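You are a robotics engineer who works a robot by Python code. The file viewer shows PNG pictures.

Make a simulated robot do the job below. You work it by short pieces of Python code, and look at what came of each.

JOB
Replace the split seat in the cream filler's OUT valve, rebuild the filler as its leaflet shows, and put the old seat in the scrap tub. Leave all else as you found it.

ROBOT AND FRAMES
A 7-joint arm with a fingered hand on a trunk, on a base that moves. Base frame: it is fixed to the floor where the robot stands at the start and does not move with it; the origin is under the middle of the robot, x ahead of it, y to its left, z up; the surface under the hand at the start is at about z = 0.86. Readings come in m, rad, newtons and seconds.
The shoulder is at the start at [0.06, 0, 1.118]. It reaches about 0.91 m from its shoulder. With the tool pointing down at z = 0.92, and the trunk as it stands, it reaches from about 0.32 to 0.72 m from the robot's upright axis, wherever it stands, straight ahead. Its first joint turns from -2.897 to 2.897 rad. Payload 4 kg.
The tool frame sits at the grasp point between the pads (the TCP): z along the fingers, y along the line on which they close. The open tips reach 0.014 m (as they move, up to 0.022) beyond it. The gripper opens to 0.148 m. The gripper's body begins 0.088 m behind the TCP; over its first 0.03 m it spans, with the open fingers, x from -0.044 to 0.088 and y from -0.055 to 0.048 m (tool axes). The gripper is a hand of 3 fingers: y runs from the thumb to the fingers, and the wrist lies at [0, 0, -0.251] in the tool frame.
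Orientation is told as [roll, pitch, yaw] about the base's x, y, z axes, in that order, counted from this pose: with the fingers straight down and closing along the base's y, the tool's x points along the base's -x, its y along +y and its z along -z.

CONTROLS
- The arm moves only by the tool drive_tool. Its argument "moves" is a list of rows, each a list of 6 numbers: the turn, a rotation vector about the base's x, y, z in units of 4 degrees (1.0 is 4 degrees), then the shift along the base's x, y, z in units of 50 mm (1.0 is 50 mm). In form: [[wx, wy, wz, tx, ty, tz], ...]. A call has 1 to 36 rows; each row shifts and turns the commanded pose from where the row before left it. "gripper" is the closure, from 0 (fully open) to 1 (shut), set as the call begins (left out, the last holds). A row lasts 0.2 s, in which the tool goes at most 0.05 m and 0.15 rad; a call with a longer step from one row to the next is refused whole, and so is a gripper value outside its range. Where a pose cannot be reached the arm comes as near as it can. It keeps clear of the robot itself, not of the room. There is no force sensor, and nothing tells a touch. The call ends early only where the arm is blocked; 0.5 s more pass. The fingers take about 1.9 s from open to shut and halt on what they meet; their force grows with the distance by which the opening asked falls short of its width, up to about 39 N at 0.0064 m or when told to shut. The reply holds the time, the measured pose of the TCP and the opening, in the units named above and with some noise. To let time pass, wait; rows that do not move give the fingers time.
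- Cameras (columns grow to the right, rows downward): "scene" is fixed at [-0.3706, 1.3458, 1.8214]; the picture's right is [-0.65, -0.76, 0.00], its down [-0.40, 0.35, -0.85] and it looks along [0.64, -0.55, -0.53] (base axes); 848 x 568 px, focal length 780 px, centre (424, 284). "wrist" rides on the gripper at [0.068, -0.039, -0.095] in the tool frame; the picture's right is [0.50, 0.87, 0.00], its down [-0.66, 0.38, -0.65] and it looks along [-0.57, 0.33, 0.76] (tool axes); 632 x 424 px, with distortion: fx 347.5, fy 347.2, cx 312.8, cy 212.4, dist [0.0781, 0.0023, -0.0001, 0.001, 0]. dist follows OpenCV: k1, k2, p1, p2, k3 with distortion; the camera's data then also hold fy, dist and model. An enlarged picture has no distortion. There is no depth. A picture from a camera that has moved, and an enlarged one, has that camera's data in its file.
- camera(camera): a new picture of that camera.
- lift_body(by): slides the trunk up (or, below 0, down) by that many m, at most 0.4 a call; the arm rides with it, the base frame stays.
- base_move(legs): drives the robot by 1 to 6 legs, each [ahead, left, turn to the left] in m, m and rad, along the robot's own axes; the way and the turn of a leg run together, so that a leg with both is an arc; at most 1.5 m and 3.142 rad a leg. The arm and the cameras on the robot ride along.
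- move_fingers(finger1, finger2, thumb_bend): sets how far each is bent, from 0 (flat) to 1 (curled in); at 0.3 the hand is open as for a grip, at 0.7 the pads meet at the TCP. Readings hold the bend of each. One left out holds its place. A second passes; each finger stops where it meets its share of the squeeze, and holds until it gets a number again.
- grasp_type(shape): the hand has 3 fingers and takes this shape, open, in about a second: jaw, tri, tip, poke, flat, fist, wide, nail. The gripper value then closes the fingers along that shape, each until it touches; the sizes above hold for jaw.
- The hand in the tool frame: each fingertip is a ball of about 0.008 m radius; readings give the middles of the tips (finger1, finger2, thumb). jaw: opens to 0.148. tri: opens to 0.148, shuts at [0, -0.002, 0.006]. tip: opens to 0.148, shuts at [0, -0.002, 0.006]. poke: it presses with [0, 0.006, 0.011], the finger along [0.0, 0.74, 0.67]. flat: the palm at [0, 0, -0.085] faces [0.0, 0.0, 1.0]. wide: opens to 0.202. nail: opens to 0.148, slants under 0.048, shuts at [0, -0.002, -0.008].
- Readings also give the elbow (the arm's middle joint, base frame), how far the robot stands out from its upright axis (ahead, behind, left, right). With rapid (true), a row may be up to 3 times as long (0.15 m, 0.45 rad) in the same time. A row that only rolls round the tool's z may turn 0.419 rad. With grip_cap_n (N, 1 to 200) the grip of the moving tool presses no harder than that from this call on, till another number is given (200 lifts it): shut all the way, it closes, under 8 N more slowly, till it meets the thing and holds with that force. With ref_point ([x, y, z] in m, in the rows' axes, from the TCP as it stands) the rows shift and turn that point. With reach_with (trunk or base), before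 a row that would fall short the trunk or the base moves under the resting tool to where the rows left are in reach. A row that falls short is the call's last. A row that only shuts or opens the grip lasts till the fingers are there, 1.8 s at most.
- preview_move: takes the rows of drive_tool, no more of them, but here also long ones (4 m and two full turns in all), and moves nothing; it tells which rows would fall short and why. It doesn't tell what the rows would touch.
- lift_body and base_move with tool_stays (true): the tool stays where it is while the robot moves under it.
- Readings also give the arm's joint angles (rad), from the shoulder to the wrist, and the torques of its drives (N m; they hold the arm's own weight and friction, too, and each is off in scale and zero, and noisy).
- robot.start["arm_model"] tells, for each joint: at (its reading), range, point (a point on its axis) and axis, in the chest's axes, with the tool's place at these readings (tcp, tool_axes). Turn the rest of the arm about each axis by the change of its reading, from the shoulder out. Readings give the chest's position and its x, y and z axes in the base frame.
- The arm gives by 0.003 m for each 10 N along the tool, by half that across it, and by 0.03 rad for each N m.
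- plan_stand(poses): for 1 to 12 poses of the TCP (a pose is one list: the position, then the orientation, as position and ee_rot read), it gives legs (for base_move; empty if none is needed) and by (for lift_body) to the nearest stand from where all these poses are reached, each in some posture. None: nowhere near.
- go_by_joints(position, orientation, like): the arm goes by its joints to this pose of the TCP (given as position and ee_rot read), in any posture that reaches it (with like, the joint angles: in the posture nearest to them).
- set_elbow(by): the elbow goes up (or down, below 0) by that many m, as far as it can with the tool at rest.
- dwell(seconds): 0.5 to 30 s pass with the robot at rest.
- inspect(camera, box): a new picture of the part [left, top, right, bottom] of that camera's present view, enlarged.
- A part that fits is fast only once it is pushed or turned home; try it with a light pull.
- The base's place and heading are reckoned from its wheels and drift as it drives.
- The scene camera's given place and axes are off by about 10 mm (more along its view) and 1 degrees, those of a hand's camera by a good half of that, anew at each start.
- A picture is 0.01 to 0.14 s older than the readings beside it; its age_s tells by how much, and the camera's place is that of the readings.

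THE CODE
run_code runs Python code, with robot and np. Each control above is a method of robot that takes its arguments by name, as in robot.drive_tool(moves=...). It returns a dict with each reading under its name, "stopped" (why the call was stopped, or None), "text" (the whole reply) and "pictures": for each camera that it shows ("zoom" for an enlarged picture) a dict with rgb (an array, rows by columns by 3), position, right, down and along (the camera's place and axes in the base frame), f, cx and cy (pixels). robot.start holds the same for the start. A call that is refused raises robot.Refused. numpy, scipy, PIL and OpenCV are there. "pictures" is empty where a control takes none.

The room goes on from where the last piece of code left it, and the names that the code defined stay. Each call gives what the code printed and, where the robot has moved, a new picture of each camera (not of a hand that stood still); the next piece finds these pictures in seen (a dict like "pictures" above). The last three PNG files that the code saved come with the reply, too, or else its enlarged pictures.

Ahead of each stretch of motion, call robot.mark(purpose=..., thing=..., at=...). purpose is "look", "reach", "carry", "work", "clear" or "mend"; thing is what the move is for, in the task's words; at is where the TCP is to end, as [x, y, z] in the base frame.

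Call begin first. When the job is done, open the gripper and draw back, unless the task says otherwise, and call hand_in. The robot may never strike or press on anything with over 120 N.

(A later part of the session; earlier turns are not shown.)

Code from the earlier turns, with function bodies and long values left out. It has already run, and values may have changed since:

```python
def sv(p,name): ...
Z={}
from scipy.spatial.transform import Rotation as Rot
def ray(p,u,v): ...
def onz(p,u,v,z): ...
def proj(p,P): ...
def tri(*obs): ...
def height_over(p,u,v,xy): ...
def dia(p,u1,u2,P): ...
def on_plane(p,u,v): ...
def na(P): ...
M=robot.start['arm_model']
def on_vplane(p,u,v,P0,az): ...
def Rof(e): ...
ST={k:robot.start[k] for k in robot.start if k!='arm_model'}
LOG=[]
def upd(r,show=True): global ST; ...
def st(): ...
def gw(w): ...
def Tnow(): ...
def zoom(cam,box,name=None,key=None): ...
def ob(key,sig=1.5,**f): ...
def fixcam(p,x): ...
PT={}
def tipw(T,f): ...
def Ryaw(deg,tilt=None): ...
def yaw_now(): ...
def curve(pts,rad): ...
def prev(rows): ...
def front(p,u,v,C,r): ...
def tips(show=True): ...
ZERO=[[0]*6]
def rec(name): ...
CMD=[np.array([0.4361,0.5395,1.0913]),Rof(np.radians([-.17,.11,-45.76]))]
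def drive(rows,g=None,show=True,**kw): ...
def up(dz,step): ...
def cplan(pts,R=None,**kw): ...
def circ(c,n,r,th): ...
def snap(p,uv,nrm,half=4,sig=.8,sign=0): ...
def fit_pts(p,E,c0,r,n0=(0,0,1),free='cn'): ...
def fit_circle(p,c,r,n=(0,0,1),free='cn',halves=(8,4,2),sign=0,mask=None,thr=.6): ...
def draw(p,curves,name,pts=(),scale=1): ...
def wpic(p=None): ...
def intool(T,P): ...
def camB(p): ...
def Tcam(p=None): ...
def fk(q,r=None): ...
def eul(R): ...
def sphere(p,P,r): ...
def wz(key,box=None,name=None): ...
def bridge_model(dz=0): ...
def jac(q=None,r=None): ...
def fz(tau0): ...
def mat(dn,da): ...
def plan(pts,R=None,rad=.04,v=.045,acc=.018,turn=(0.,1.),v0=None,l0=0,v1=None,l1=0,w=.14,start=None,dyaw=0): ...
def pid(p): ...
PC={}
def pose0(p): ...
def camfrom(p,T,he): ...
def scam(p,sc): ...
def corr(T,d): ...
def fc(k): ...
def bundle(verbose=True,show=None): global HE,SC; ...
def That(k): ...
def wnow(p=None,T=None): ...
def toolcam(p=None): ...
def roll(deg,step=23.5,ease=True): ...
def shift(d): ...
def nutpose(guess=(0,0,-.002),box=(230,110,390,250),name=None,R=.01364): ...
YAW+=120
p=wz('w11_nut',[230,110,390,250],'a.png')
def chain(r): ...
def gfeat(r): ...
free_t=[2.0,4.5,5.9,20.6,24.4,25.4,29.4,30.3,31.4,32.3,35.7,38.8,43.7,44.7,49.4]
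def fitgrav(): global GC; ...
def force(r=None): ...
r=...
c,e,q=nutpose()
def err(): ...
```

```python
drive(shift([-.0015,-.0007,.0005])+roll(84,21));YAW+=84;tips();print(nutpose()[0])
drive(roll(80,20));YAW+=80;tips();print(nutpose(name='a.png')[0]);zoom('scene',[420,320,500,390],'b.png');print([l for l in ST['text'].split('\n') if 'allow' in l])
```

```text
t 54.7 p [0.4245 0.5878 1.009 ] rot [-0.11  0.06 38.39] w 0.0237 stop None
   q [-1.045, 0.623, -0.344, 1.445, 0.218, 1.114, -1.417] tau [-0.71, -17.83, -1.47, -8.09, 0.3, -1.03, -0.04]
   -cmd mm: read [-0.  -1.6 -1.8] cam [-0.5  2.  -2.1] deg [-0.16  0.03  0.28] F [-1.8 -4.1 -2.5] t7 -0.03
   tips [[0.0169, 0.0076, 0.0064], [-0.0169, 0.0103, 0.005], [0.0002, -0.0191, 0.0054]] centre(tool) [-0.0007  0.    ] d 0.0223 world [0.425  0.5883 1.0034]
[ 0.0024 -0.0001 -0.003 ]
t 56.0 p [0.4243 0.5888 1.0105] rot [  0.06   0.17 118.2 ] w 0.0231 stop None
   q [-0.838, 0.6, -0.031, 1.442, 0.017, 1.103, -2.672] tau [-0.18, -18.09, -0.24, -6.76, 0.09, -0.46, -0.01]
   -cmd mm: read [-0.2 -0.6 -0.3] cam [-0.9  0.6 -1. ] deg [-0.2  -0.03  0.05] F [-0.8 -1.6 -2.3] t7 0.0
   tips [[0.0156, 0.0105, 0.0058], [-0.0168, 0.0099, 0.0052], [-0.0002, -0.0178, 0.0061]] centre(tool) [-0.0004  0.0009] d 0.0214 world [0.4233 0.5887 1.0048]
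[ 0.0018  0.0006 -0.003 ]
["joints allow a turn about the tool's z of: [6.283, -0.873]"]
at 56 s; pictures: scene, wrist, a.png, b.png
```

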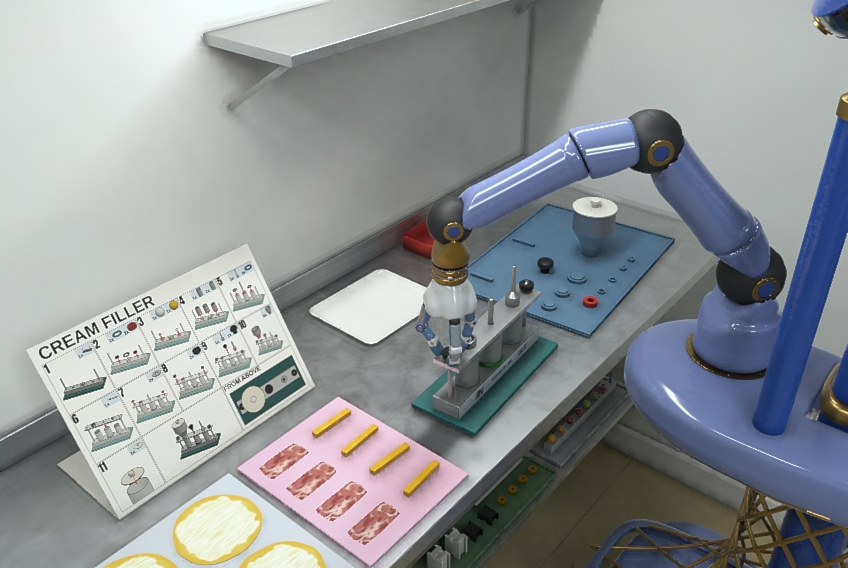

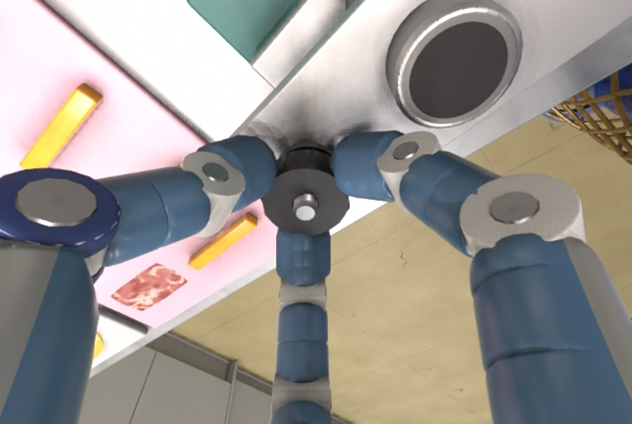

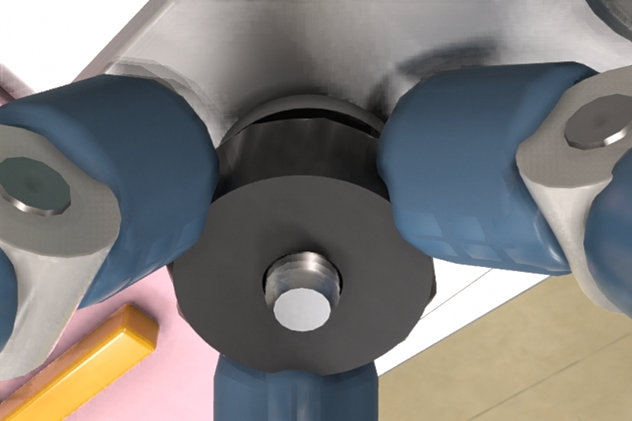

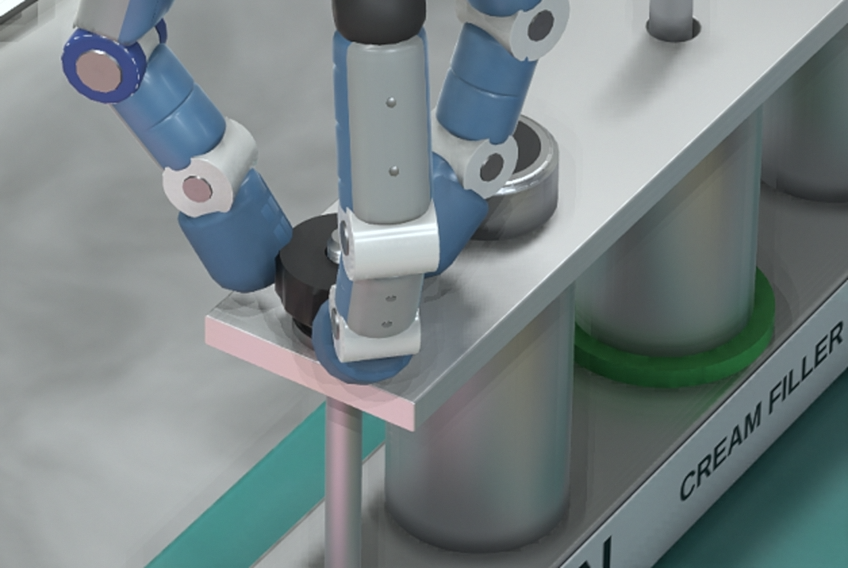

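```python
def line(tag):
    f,tz=force();W=tips(False);T=Tnow();c=T[1].T@(W-T[0]);ft=np.array(ST['fingertips'])
    print(tag,'t',ST['time_s'],'yaw',round(YAW),'cmd',CMD[0],'rd',((T[0]-CMD[0])*1000).round(1),'w',ST['gripper_width'],'ctr',(c*1000).round(1),'cw',((W-T[0])[:2]*1000).round(1),'F',f.round(1),'t7',round(tz,2),'q',ST['joint angles'][2],ST['joint angles'][6],ST['stopped'] or '')
    return f,(W-T[0])[:2]
def windback(to,lift,dz,dxy=(0,0),wopen=.038):
    global YAW
    rows=ZERO+(shift([0,0,lift]) if lift else [])+roll(to-YAW)+(shift([dxy[0],dxy[1],dz-lift]) if (lift or dz or np.any(dxy)) else [])
    drive(rows,g=gw(wopen),show=False);YAW=to
def stroke(to,cap=20,pre=(),post=()):
    global YAW
    drive(ZERO+list(pre)+roll(to-YAW)+list(post),g=1,grip_cap_n=cap,show=False);YAW=to
windback(-232,.008,.0008);line('back');print(nutpose(name='a.png')[0]);zoom('scene',[420,320,500,390],'b.png')
drive(ZERO,g=1,grip_cap_n=20,show=False);line('grip')
drive(roll(180),show=False);YAW+=180;line('half');print(nutpose()[0])
drive(roll(180),show=False);YAW+=180;line('full');print(nutpose(name='c.png')[0])
```

```text
back t 60.9 yaw -232 cmd [0.4245 0.5894 1.0116] rd [-1.9  0.9  0.1] w 0.0393 ctr [-0.3 -0.2  6.1] cw [-0.   0.4] F [-0.2  0.2  0.3] t7 0.06 q -1.258 2.859 
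[ 0.0035  0.     -0.0028]
grip t 62.4 yaw -232 cmd [0.4245 0.5894 1.0116] rd [ 0.1  0.4 -1. ] w 0.0254 ctr [0.7 2.1 4.5] cw [-1.2 -1.9] F [-0.5  0.3 -1. ] t7 0.02 q -1.257 2.862 
half t 64.5 yaw -52 cmd [0.4245 0.5894 1.0116] rd [ 0.5 -1.5 -0.1] w 0.0257 ctr [0.6 0.6 5.1] cw [0.1 0.9] F [-3.3 -7.9  1.1] t7 0.05 q -0.675 -0.007 
[0.0004 0.0008 0.0006]
full t 66.5 yaw 128 cmd [0.4245 0.5894 1.0116] rd [0.1 1.7 0.4] w 0.0254 ctr [0.9 2.1 4.9] cw [-1.1 -2. ] F [0.7 1.9 1. ] t7 0.02 q 0.014 -2.831 
[ 0.0023  0.0004 -0.0014]
at 67 s; pictures: scene, wrist, a.png, b.png, c.png
```

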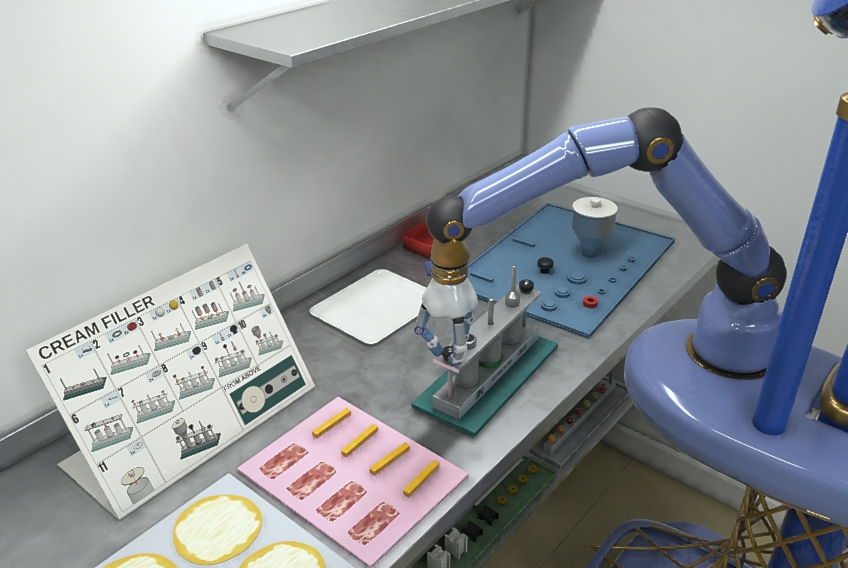

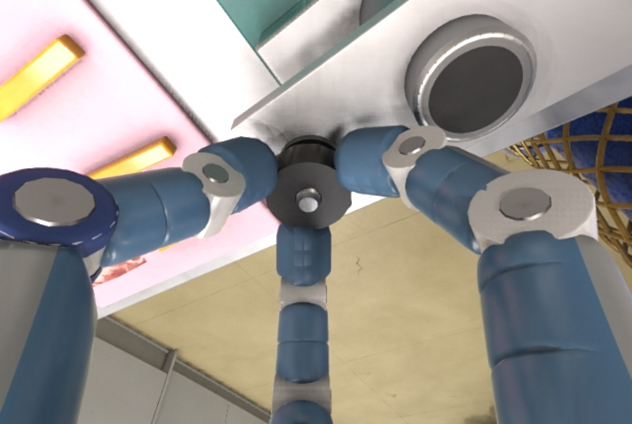

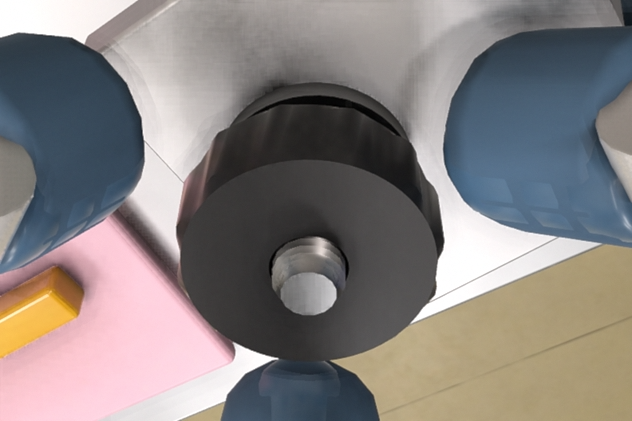

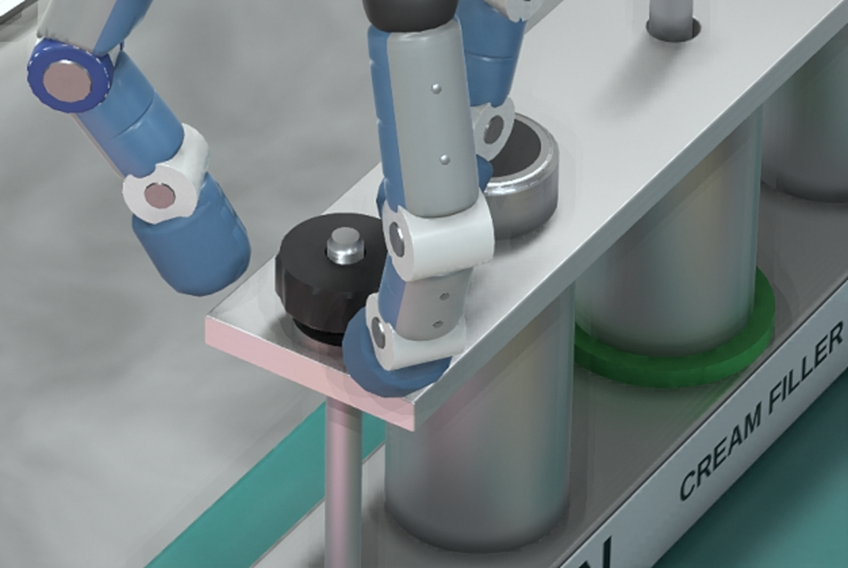

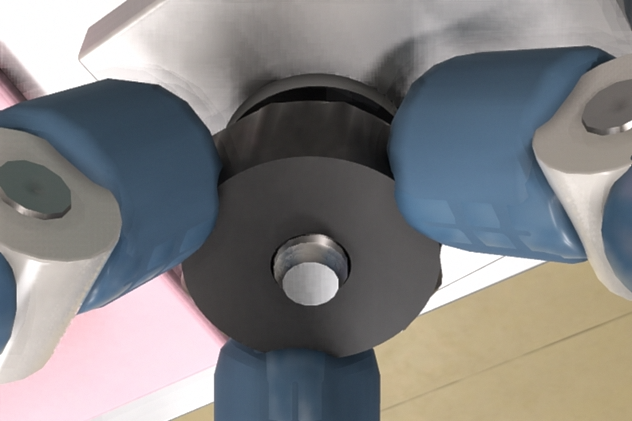

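```python
def topedge(p,c0,c1,r0=20,r1=330,thr=75):
    g=np.asarray(p['rgb'],float).mean(2)[r0:r1,c0:c1].mean(1);i=np.argmax(g<thr);a=g[i-4];b=g[i+4];m=(a+b)/2;j=i-4+np.argmax(g[i-4:]<m)
    return r0+j-1+(g[j-1]-m)/(g[j-1]-g[j])
pI=fc('s_nutI');eI=PT['studI'][:2]-pI['position'][:2];eI/=np.linalg.norm(eI)
def riseI(p=None):
    p=p or zoom('scene',[420,320,500,390]);v=topedge(p,338,352,100);return height_over(pI,345,v,PT['studI'][:2]+eI*.014)[2]
Z0I=riseI(Z['s_nutI']);print(Z0I)
dxy=np.array([-.0008,-.0018]);dz=.0005
for k in range(3):
    windback(-232,.006,dz,dxy);line('back');rise=riseI()-Z0I;print('  rise mm',round(rise*1000,2),nutpose()[0])
    stroke(128);f,cw=line('full');dxy=np.clip(.4*cw+f[:2]*1e-4,-.001,.001);dz=.00125
nutpose(name='a.png');zoom('scene',[420,320,500,390],'b.png')
```

```text
1.0109042775147927
back t 71.5 yaw -232 cmd [0.4237 0.5876 1.0121] rd [0.7 1.4 2.3] w 0.0375 ctr [ 0.7 -0.3  6. ] cw [ 0.7 -0.3] F [-0.4 -0.1  0.7] t7 0.01 q -1.271 2.857 
  rise mm 2.33 [ 0.0014 -0.0009 -0.001 ]
full t 75.8 yaw 128 cmd [0.4237 0.5876 1.0121] rd [0.2 0.9 0.5] w 0.024 ctr [-1.3 -0.1  5.2] cw [-0.7  1.1] F [-0.6 -0.2  2.7] t7 0.02 q 0.014 -2.829 
back t 81.0 yaw -232 cmd [0.4234 0.5881 1.0133] rd [-1.  2. -1.] w 0.0377 ctr [ 0.6 -0.5  5.8] cw [ 0.8 -0.2] F [-0.3 -0.1  0.6] t7 -0.01 q -1.257 2.862 
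  rise mm 3.61 [ 0.0026 -0.0008 -0.0021]
full t 85.3 yaw 128 cmd [0.4234 0.5881 1.0133] rd [1.2 0.4 0.1] w 0.0241 ctr [-0.5 -0.4  5.4] cw [0.  0.7] F [-0.2  3.1 -2.5] t7 -0.07 q 0.031 -2.822 
back t 90.2 yaw -232 cmd [0.4234 0.5886 1.0146] rd [0.2 0.9 0.1] w 0.0383 ctr [0.3 0.3 6. ] cw [-0.1 -0.4] F [-0.4 -0.   1. ] t7 -0.04 q -1.253 2.864 
  rise mm 4.76 [ 0.0028 -0.0021 -0.002 ]
full t 94.9 yaw 128 cmd [0.4234 0.5886 1.0146] rd [ 0.1  1.3 -0.1] w 0.0256 ctr [-0.1 -0.9  4.7] cw [0.7 0.6] F [-2.1 -2.3 -0.3] t7 0.02 q 0.03 -2.82
at 95 s; pictures: scene, wrist, a.png, b.png
```

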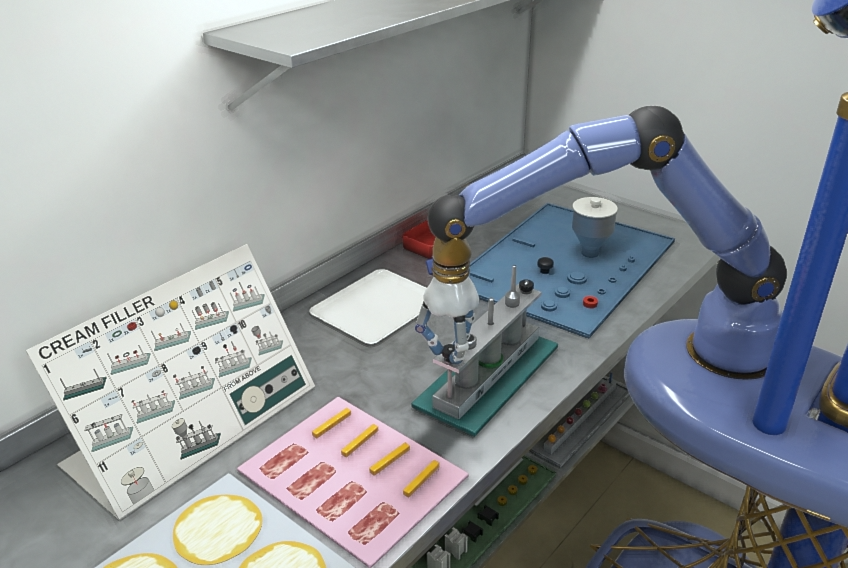

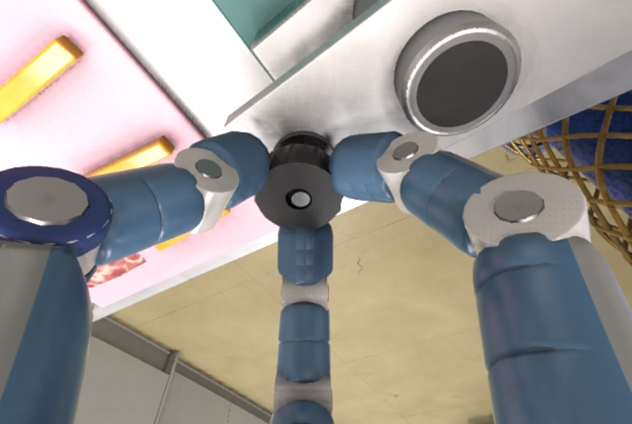

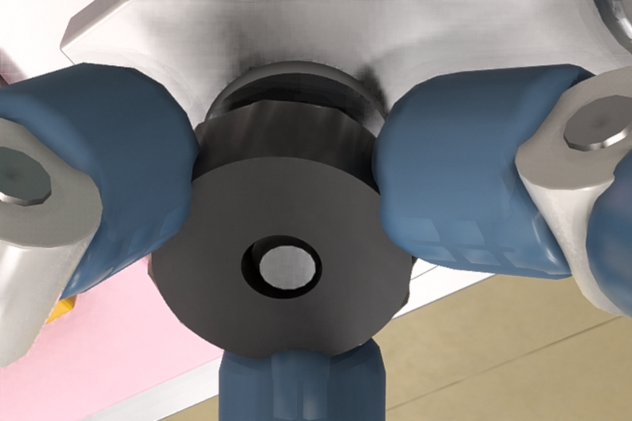

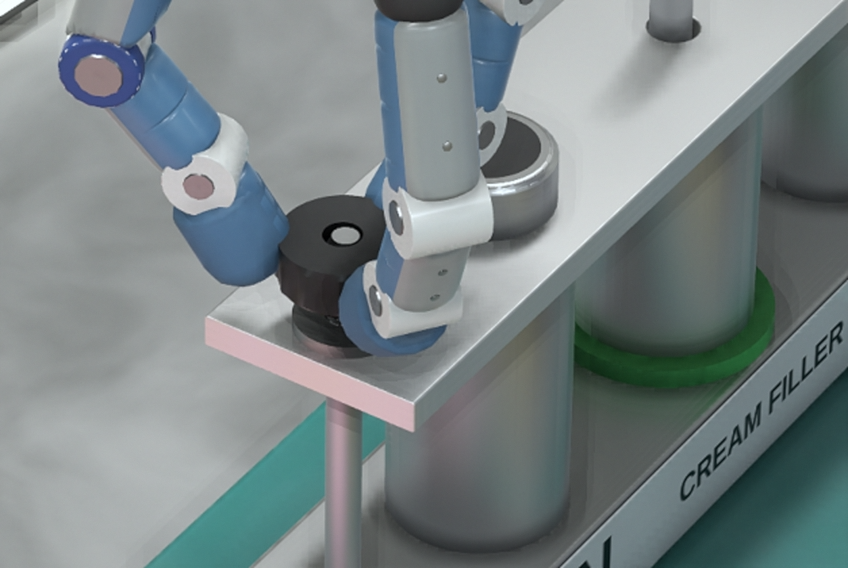

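```python
rec('nutI_free')
drive(up(.004,.002),show=False);line('pull');nutpose(name='a.png');zoom('scene',[420,320,500,390],'b.png')
```

```text
pull t 95.7 yaw 128 cmd [0.4234 0.5886 1.0186] rd [-0.2  0.5  1.9] w 0.0256 ctr [-0.1 -1.3  5.5] cw [1.  0.9] F [-0.4 -0.6 -0.7] t7 0.07 q 0.03 -2.819
at 96 s; pictures: scene, wrist, a.png, b.png
```

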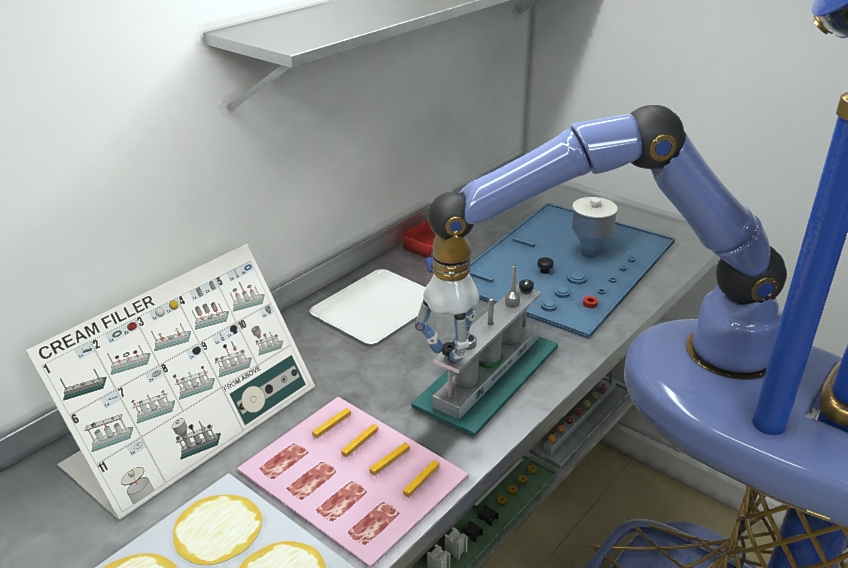

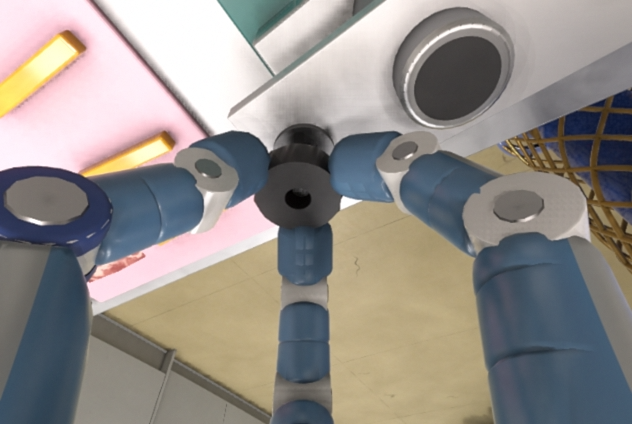

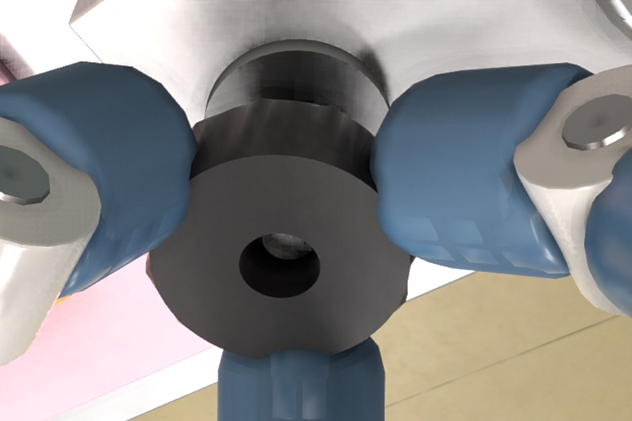

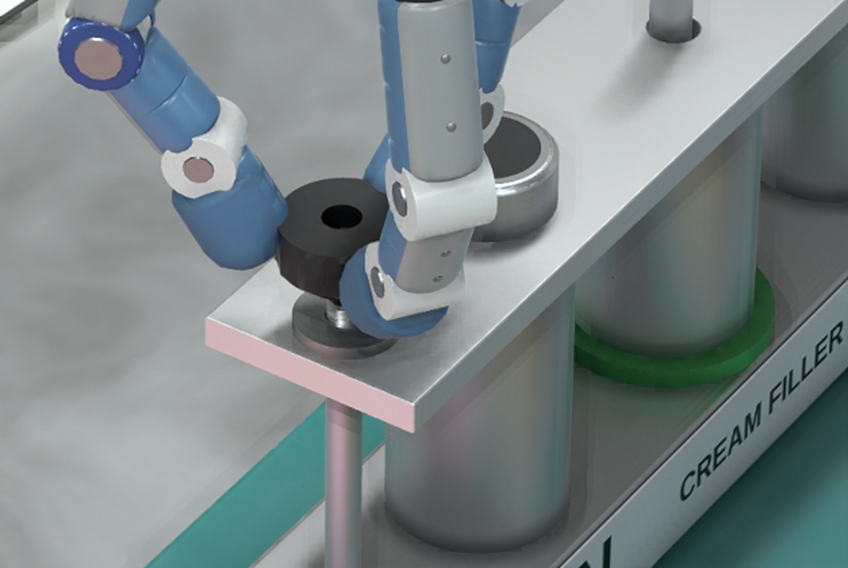

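```python
PR=PT['pegR'].copy()
robot.mark(purpose='carry',thing='IN thumb nut',at=[PR[0],PR[1],0.897])
c0=CMD[0].copy()
drive(up(.016,.006),show=False);rec('nutI_hover');nutpose(name='a.png');Z['nutI_hover']=zoom('wrist',[230,60,390,230])
rows=cplan([[c0[0],c0[1],1.12],[0.545,0.36,1.125],[PR[0],PR[1],1.03],[PR[0],PR[1],0.909]],dyaw=14-YAW,rad=[.05,.1,.06],turn=(.08,.85));YAW=14.
drive(rows);tips()
wz('w12',None);wz('w12_z',[220,60,400,230],'b.png');zoom('scene',[520,255,600,325],'c.png')
```

```text
t 101.5 p [0.5283 0.1943 0.9066] rot [-0.06  0.06 14.09] w 0.0256 stop None
   q [-0.281, 0.499, -0.403, 2.063, 0.316, 0.641, -1.995] tau [-0.64, -12.18, -1.04, -4.14, -0.03, 0.11, 0.01]
   -cmd mm: read [-2.5 -0.2 -2.4] cam [-2.1  0.3 -1.4] deg [-0.2   0.05 -0.02] F [ 0.1 -0.5  0.6] t7 0.02
   tips [[0.0162, 0.0084, 0.0048], [-0.0164, 0.0079, 0.0046], [0.0006, -0.0213, 0.0058]] centre(tool) [ 0.0001 -0.0021] d 0.0225 world [0.5287 0.1923 0.9015]
at 102 s; pictures: scene, wrist, a.png, b.png, c.png
```

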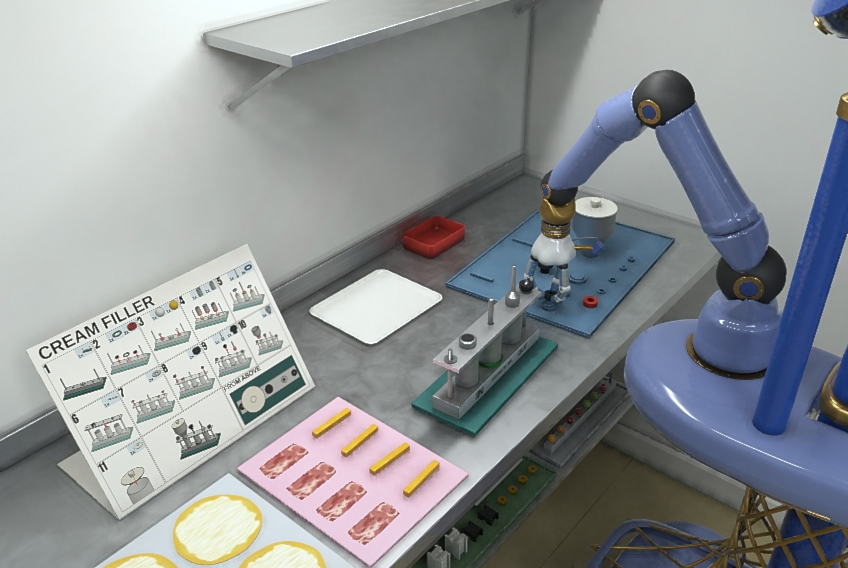

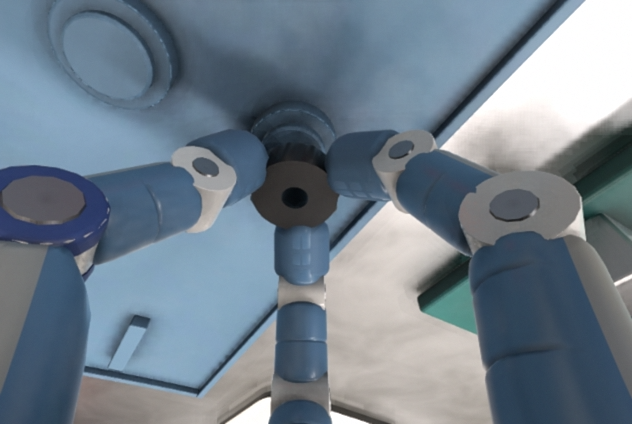

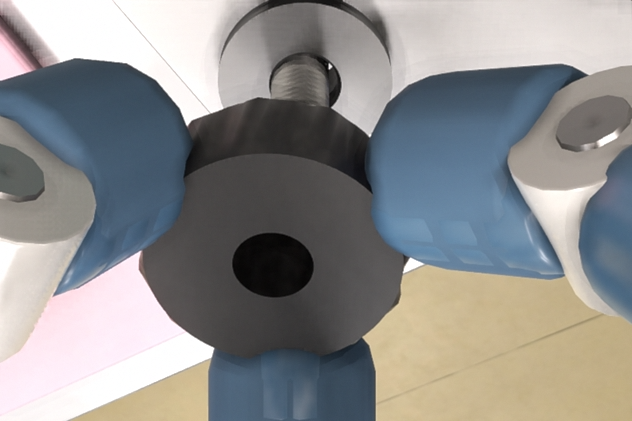

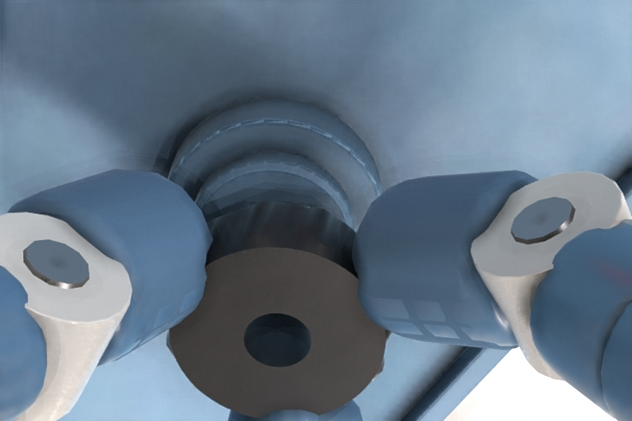

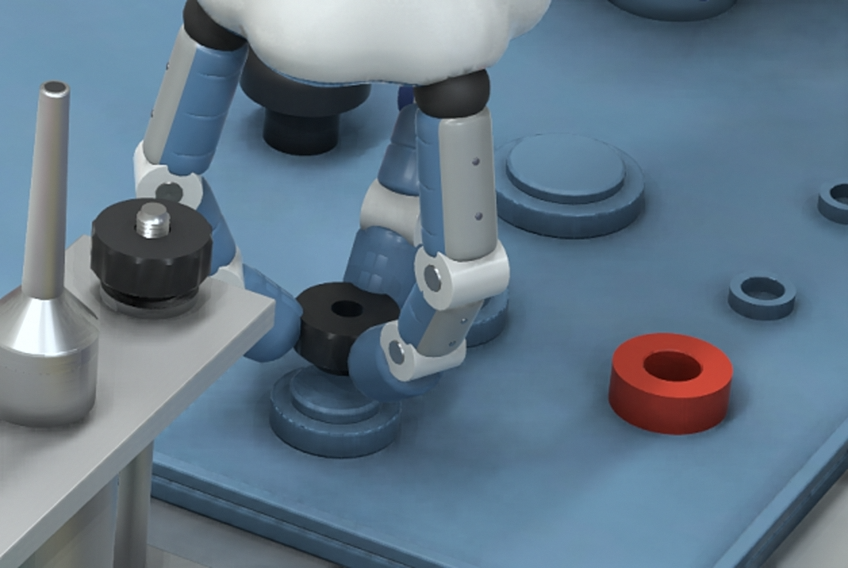

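```python
p=wnow(Z['w12_z']);c,n,r,e=fit_circle(p,Tnow()[0]+[0,-.002,0],.01364,free='c',halves=(14,6,2));print('nut',c,e)
cp=fit_pts(p,[(205,205),(230,180),(275,169),(320,182),(345,208)],PR,.0115,free='')[0];print('peg',cp)
d=np.r_[np.clip((cp-c)[:2],-.003,.003),0];print(d)
drive(cplan([CMD[0]+d+[0,0,-.004],CMD[0]+d+[0,0,-.0105]],v=.005,rad=.003))
zoom('scene',[520,255,600,325],'c.png')
```

```text
nut [0.5271 0.1912 0.9096] 9.735281195033009e-05
peg [0.5294 0.1914 0.8827]
[0.0023 0.0001 0.    ]
t 102.4 p [0.5322 0.196  0.8976] rot [-0.06  0.06 14.15] w 0.0256 stop None
   q [-0.267, 0.529, -0.387, 2.049, 0.33, 0.623, -2.002] tau [-0.16, -13.27, -1.32, -4.11, -0.06, 0.0, 0.04]
   -cmd mm: read [-0.9  1.4 -0.9] cam [ 1.4  1.4 -0.4] deg [-0.01  0.11  0.04] F [-0.2  0.  -0.5] t7 0.05
at 102 s; pictures: scene, wrist, c.png
```

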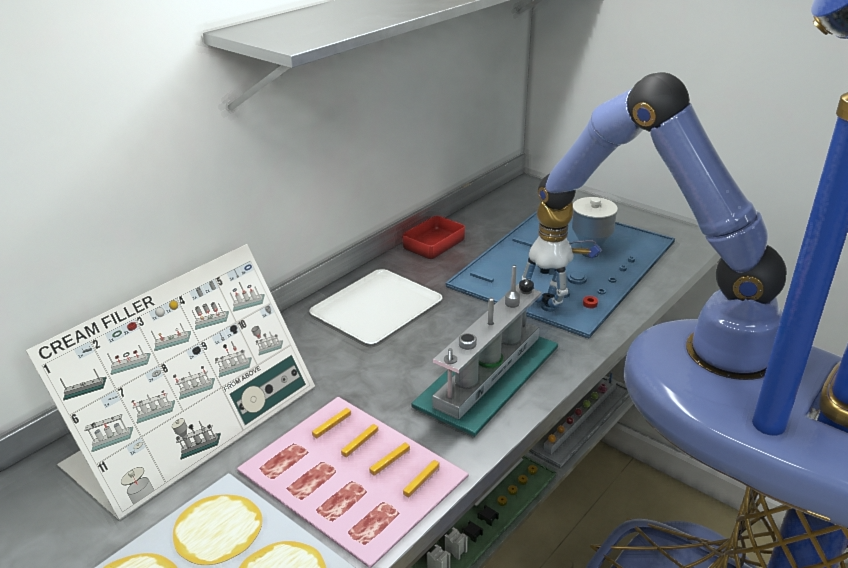

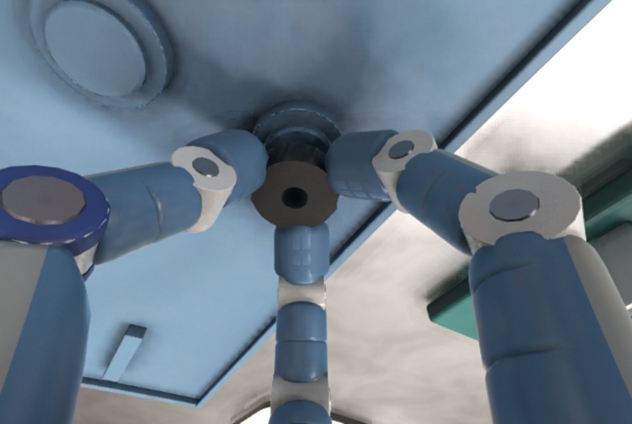

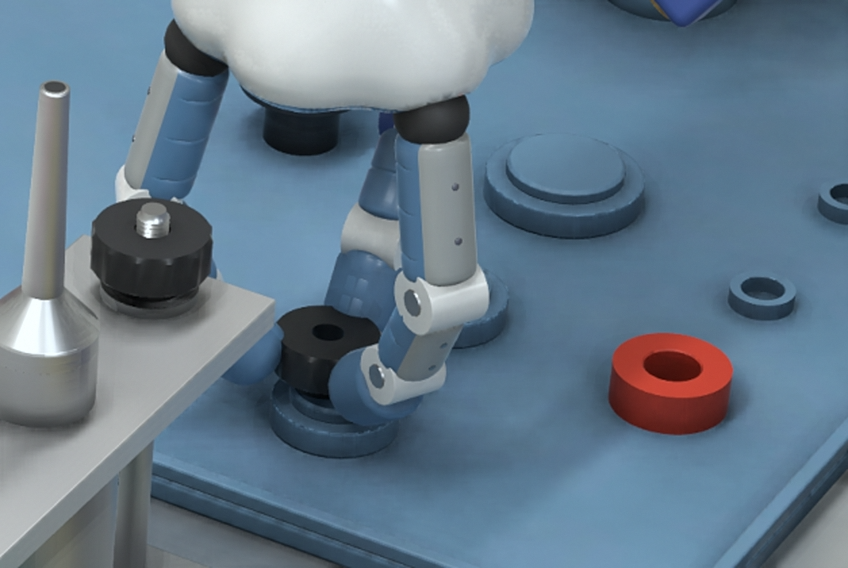

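```python
drive(shift([-.0005,-.0005,-.002]),show=False);line('down')
if force()[0][2]<1.5: drive(shift([0,0,-.001]),show=False);line('down')
rec('nutI_park');zoom('scene',[520,255,600,325],'a.png')
robot.mark(purpose='clear',thing='IN thumb nut',at=[PR[0],PR[1],0.93])
drive(ZERO+list(cplan([CMD[0]+[0,0,.03]],v=.025)),g=gw(.044))
wz('w13',None);wz('w13_z',[220,60,400,230],'b.png');zoom('scene',[520,255,600,325],'c.png','s_nutIpark')
```

```text
down t 102.9 yaw 14 cmd [0.5326 0.1941 0.8965] rd [-0.8  1.8  1.3] w 0.0256 ctr [ 0.1 -2.1  5.1] cw [ 0.5 -2. ] F [0.4 0.9 4.4] t7 -0.02 q -0.386 -2.005 
t 104.8 p [0.5318 0.1927 0.9255] rot [-0.06  0.   14.15] w 0.0446 stop None
   q [-0.307, 0.469, -0.442, 2.04, 0.305, 0.695, -1.991] tau [0.04, -11.94, -1.39, -4.46, -0.04, 0.1, 0.02]
   -cmd mm: read [-0.8 -1.4 -1. ] cam [ 0.9 -0.3 -0.5] deg [-0.07  0.05 -0.01] F [0.1 0.1 0.2] t7 0.03
at 105 s; pictures: scene, wrist, a.png, b.png, c.png
```

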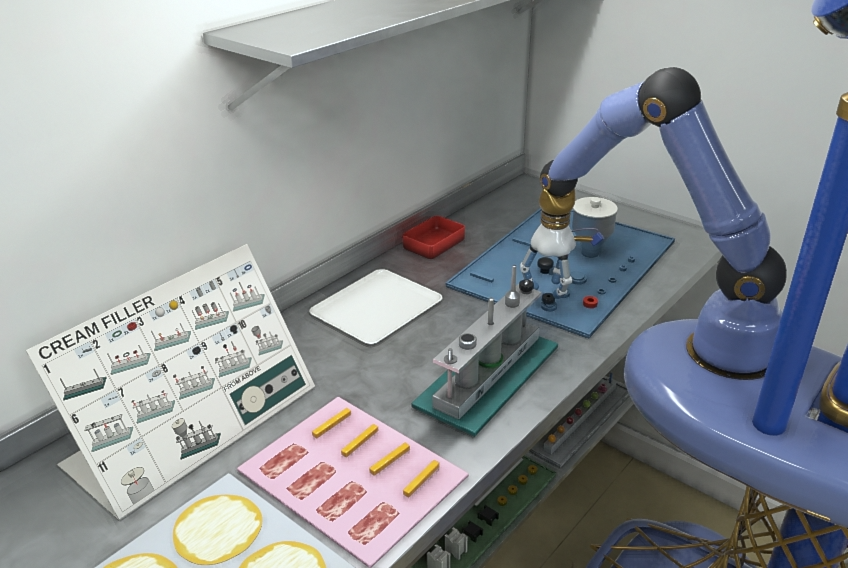

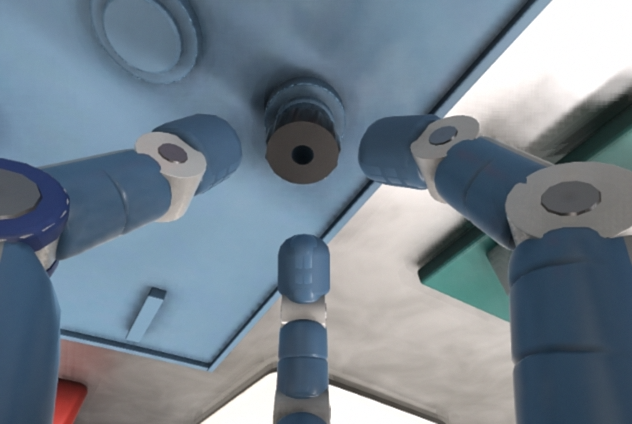

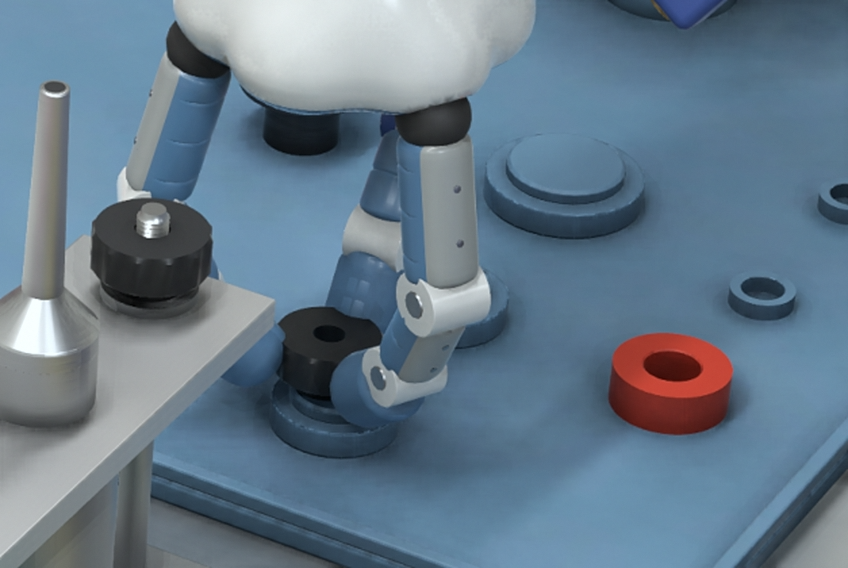

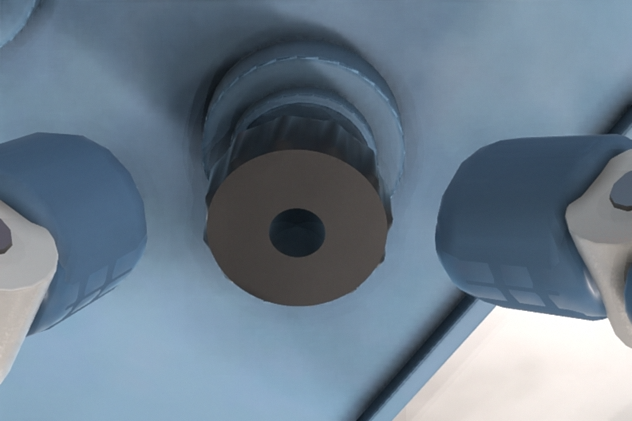

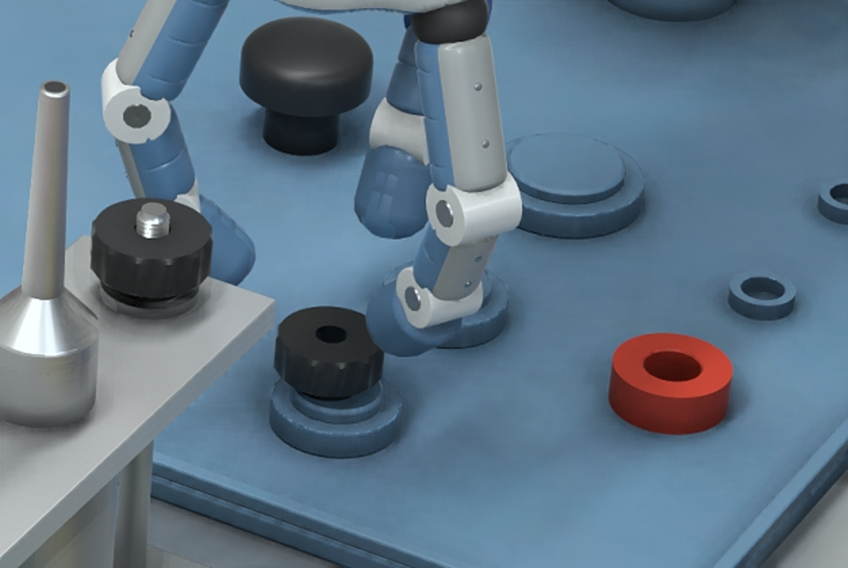

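```python
NZ=PT['noz'].copy()
robot.mark(purpose='reach',thing='nozzle',at=[NZ[0],NZ[1],1.009])
c0=CMD[0].copy()
rows=cplan([[c0[0],c0[1]+.01,1.125],[NZ[0],NZ[1],1.135],[NZ[0],NZ[1],1.035]],dyaw=-28-YAW,rad=[.10,.035],turn=(.1,.8));YAW=-28.
drive(rows)
wz('w14',None);wz('w14_z',[200,60,410,280],'b.png');zoom('scene',[470,230,570,330],'c.png')
```

```text
t 107.7 p [0.4716 0.3826 1.0333] rot [ -0.29  -0.06 -28.07] w 0.0439 stop None
   q [-0.81, 0.283, -0.445, 1.901, 0.141, 0.995, -0.623] tau [-0.29, -11.27, -1.3, -5.08, -0.1, -0.03, 0.01]
   -cmd mm: read [-1.   1.3 -1.7] cam [ 0.7  0.4 -1.1] deg [-0.16  0.17 -0.09] F [-0.2  0.3  0.1] t7 0.02
at 108 s; pictures: scene, wrist, b.png, c.png
```

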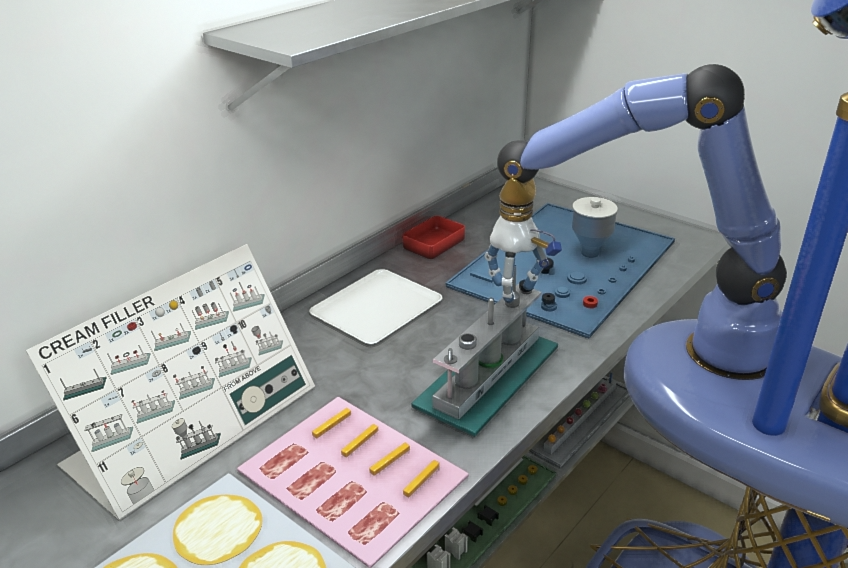

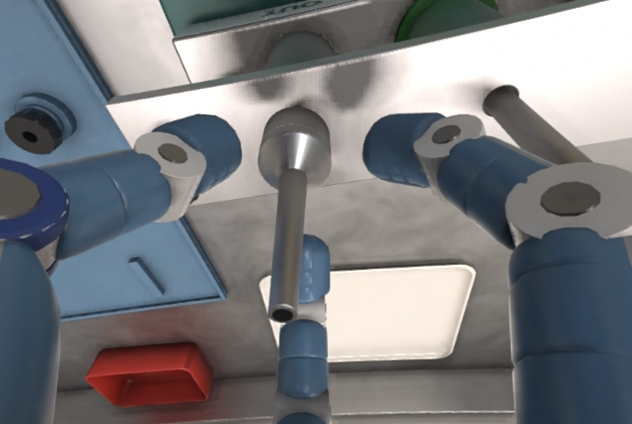

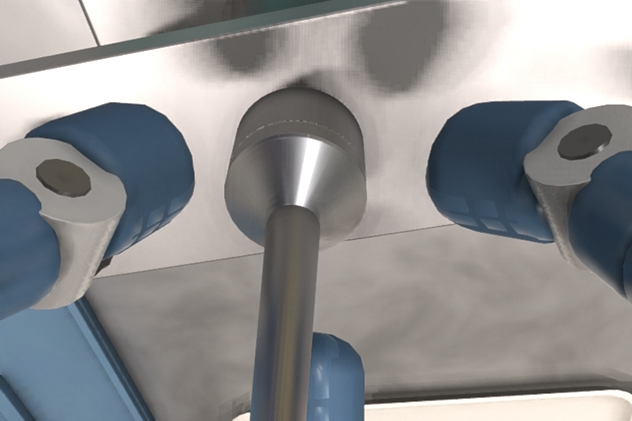

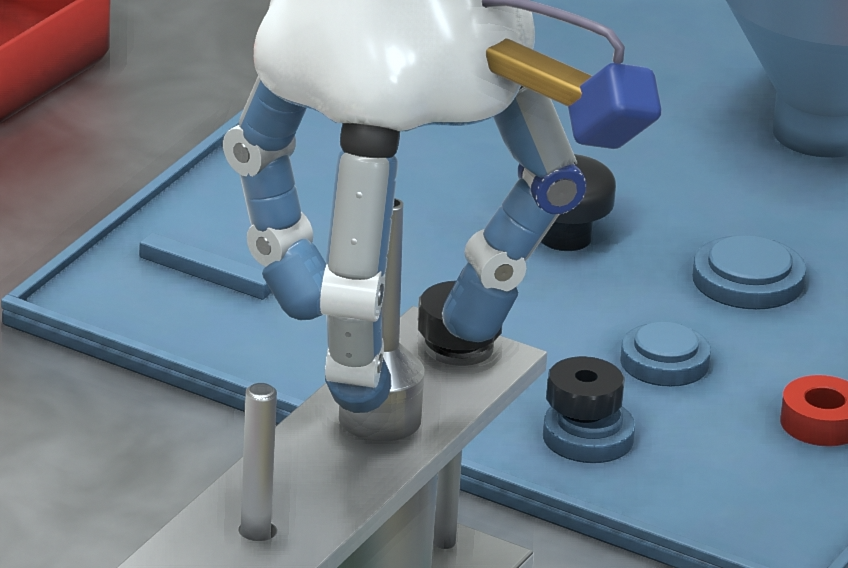

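```python
ob('w14',noz=(282.5,314.3),bON=(107,104),baseON=(174,39),hole=(501,100),sig=.8)
ob('w13_z',nutIp=(297,233));ob('s_nutIpark',nutIp=(331,334));ob('w14',nutIp=(30,138),sig=.8)
ob('w13',bar1n=(157,297),bar1f=(134,342),pegM=(136,27),sig=1)
bundle(show=['noz','studO','studI','bON','nutIp','pegM'])
T=That('w14');d=PT['noz']-T[0];print(T[0],d,PC[pid(Z['w14'])])
d[2]=1.0085-T[0][2]
drive(cplan([CMD[0]+[d[0],d[1],-.008],CMD[0]+d],v=.012,rad=.008))
wz('w15',None,'a.png')
drive(ZERO,g=1,grip_cap_n=20);tips();rec('noz_on');wz('w15_z',[200,100,410,330],'b.png')
robot.mark(purpose='work',thing='nozzle',at=[NZ[0],NZ[1],1.035])
drive(up(.008,.003));tips();zoom('scene',[480,250,560,330],'c.png')
```

```text
HE [ 0.003   0.0013  0.0112  0.0034  0.003  -0.0018] +- [0.0004 0.0004 0.0007 0.0023 0.0022 0.0023] SC [-0.0009 -0.0101  0.0177  0.0029  0.0085  0.0185]
bON [0.4622 0.3064 0.9905] +- [0.0006 0.0007 0.0009]
noz [0.4725 0.3799 1.0757] +- [0.0006 0.0005 0.0008]
nutIp [0.5319 0.1943 0.8995] +- [0.0009 0.0009 0.0011]
pegM [0.5443 0.1285 0.8807] +- [0.001  0.001  0.0013]
studI [0.4244 0.5892 1.015 ] +- [0.0006 0.0005 0.0008]
studO [0.4848 0.3266 1.015 ] +- [0.0006 0.0006 0.0008]
rms 0.6109108233227438 [('bar1n', 's_nohop', array([-0.1,  2.8]))]
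[0.4722 0.3829 1.0339] [ 0.0003 -0.003   0.0418] [ 0.      0.0001  0.0003 -0.0021 -0.0006 -0.0005]
t 108.6 p [0.4736 0.3793 1.0116] rot [ -0.29  -0.06 -28.07] w 0.0439 stop None
   q [-0.791, 0.318, -0.435, 1.932, 0.162, 0.93, -0.646] tau [-0.03, -12.05, -1.01, -5.02, -0.01, 0.0, -0.01]
   -cmd mm: read [0.7 0.9 2. ] cam [1.2 1.7 1.4] deg [-0.21  0.14 -0.02] F [ 0.1  0.  -0.7] t7 0.0
t 109.9 p [0.4733 0.3791 1.0111] rot [ -0.29  -0.06 -28.07] w 0.022 stop None
   q [-0.791, 0.318, -0.435, 1.934, 0.162, 0.929, -0.648] tau [-0.17, -11.85, -0.95, -5.68, 0.08, -0.3, -0.01]
   -cmd mm: read [0.4 0.7 1.5] cam [0.9 1.5 0.9] deg [-0.17  0.11 -0.01] F [-0.9 -0.9 -0.5] t7 0.0
   tips [[0.0164, 0.0096, 0.0059], [-0.0164, 0.0091, 0.0059], [-0.0009, -0.0197, 0.0062]] centre(tool) [ 0.0002 -0.0006] d 0.0223 world [0.4729 0.3786 1.0051]
t 111.0 p [0.4732 0.3793 1.0177] rot [ -0.06   0.06 -27.85] w 0.0223 stop None
   q [-0.792, 0.302, -0.435, 1.929, 0.155, 0.944, -0.642] tau [0.15, -12.44, -1.62, -6.14, -0.32, 0.23, 0.04]
   -cmd mm: read [0.3 0.9 0.1] cam [ 1.7 -1.6  0.7] deg [-0.04  0.12  0.01] F [ 0.2  1.5 -4.3] t7 0.05
   tips [[0.0164, 0.0096, 0.0059], [-0.0164, 0.0091, 0.0065], [0.0004, -0.0192, 0.0057]] centre(tool) [ 0.0001 -0.0002] d 0.022 world [0.473  0.3792 1.0117]
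at 111 s; pictures: scene, wrist, a.png, b.png, c.png
```

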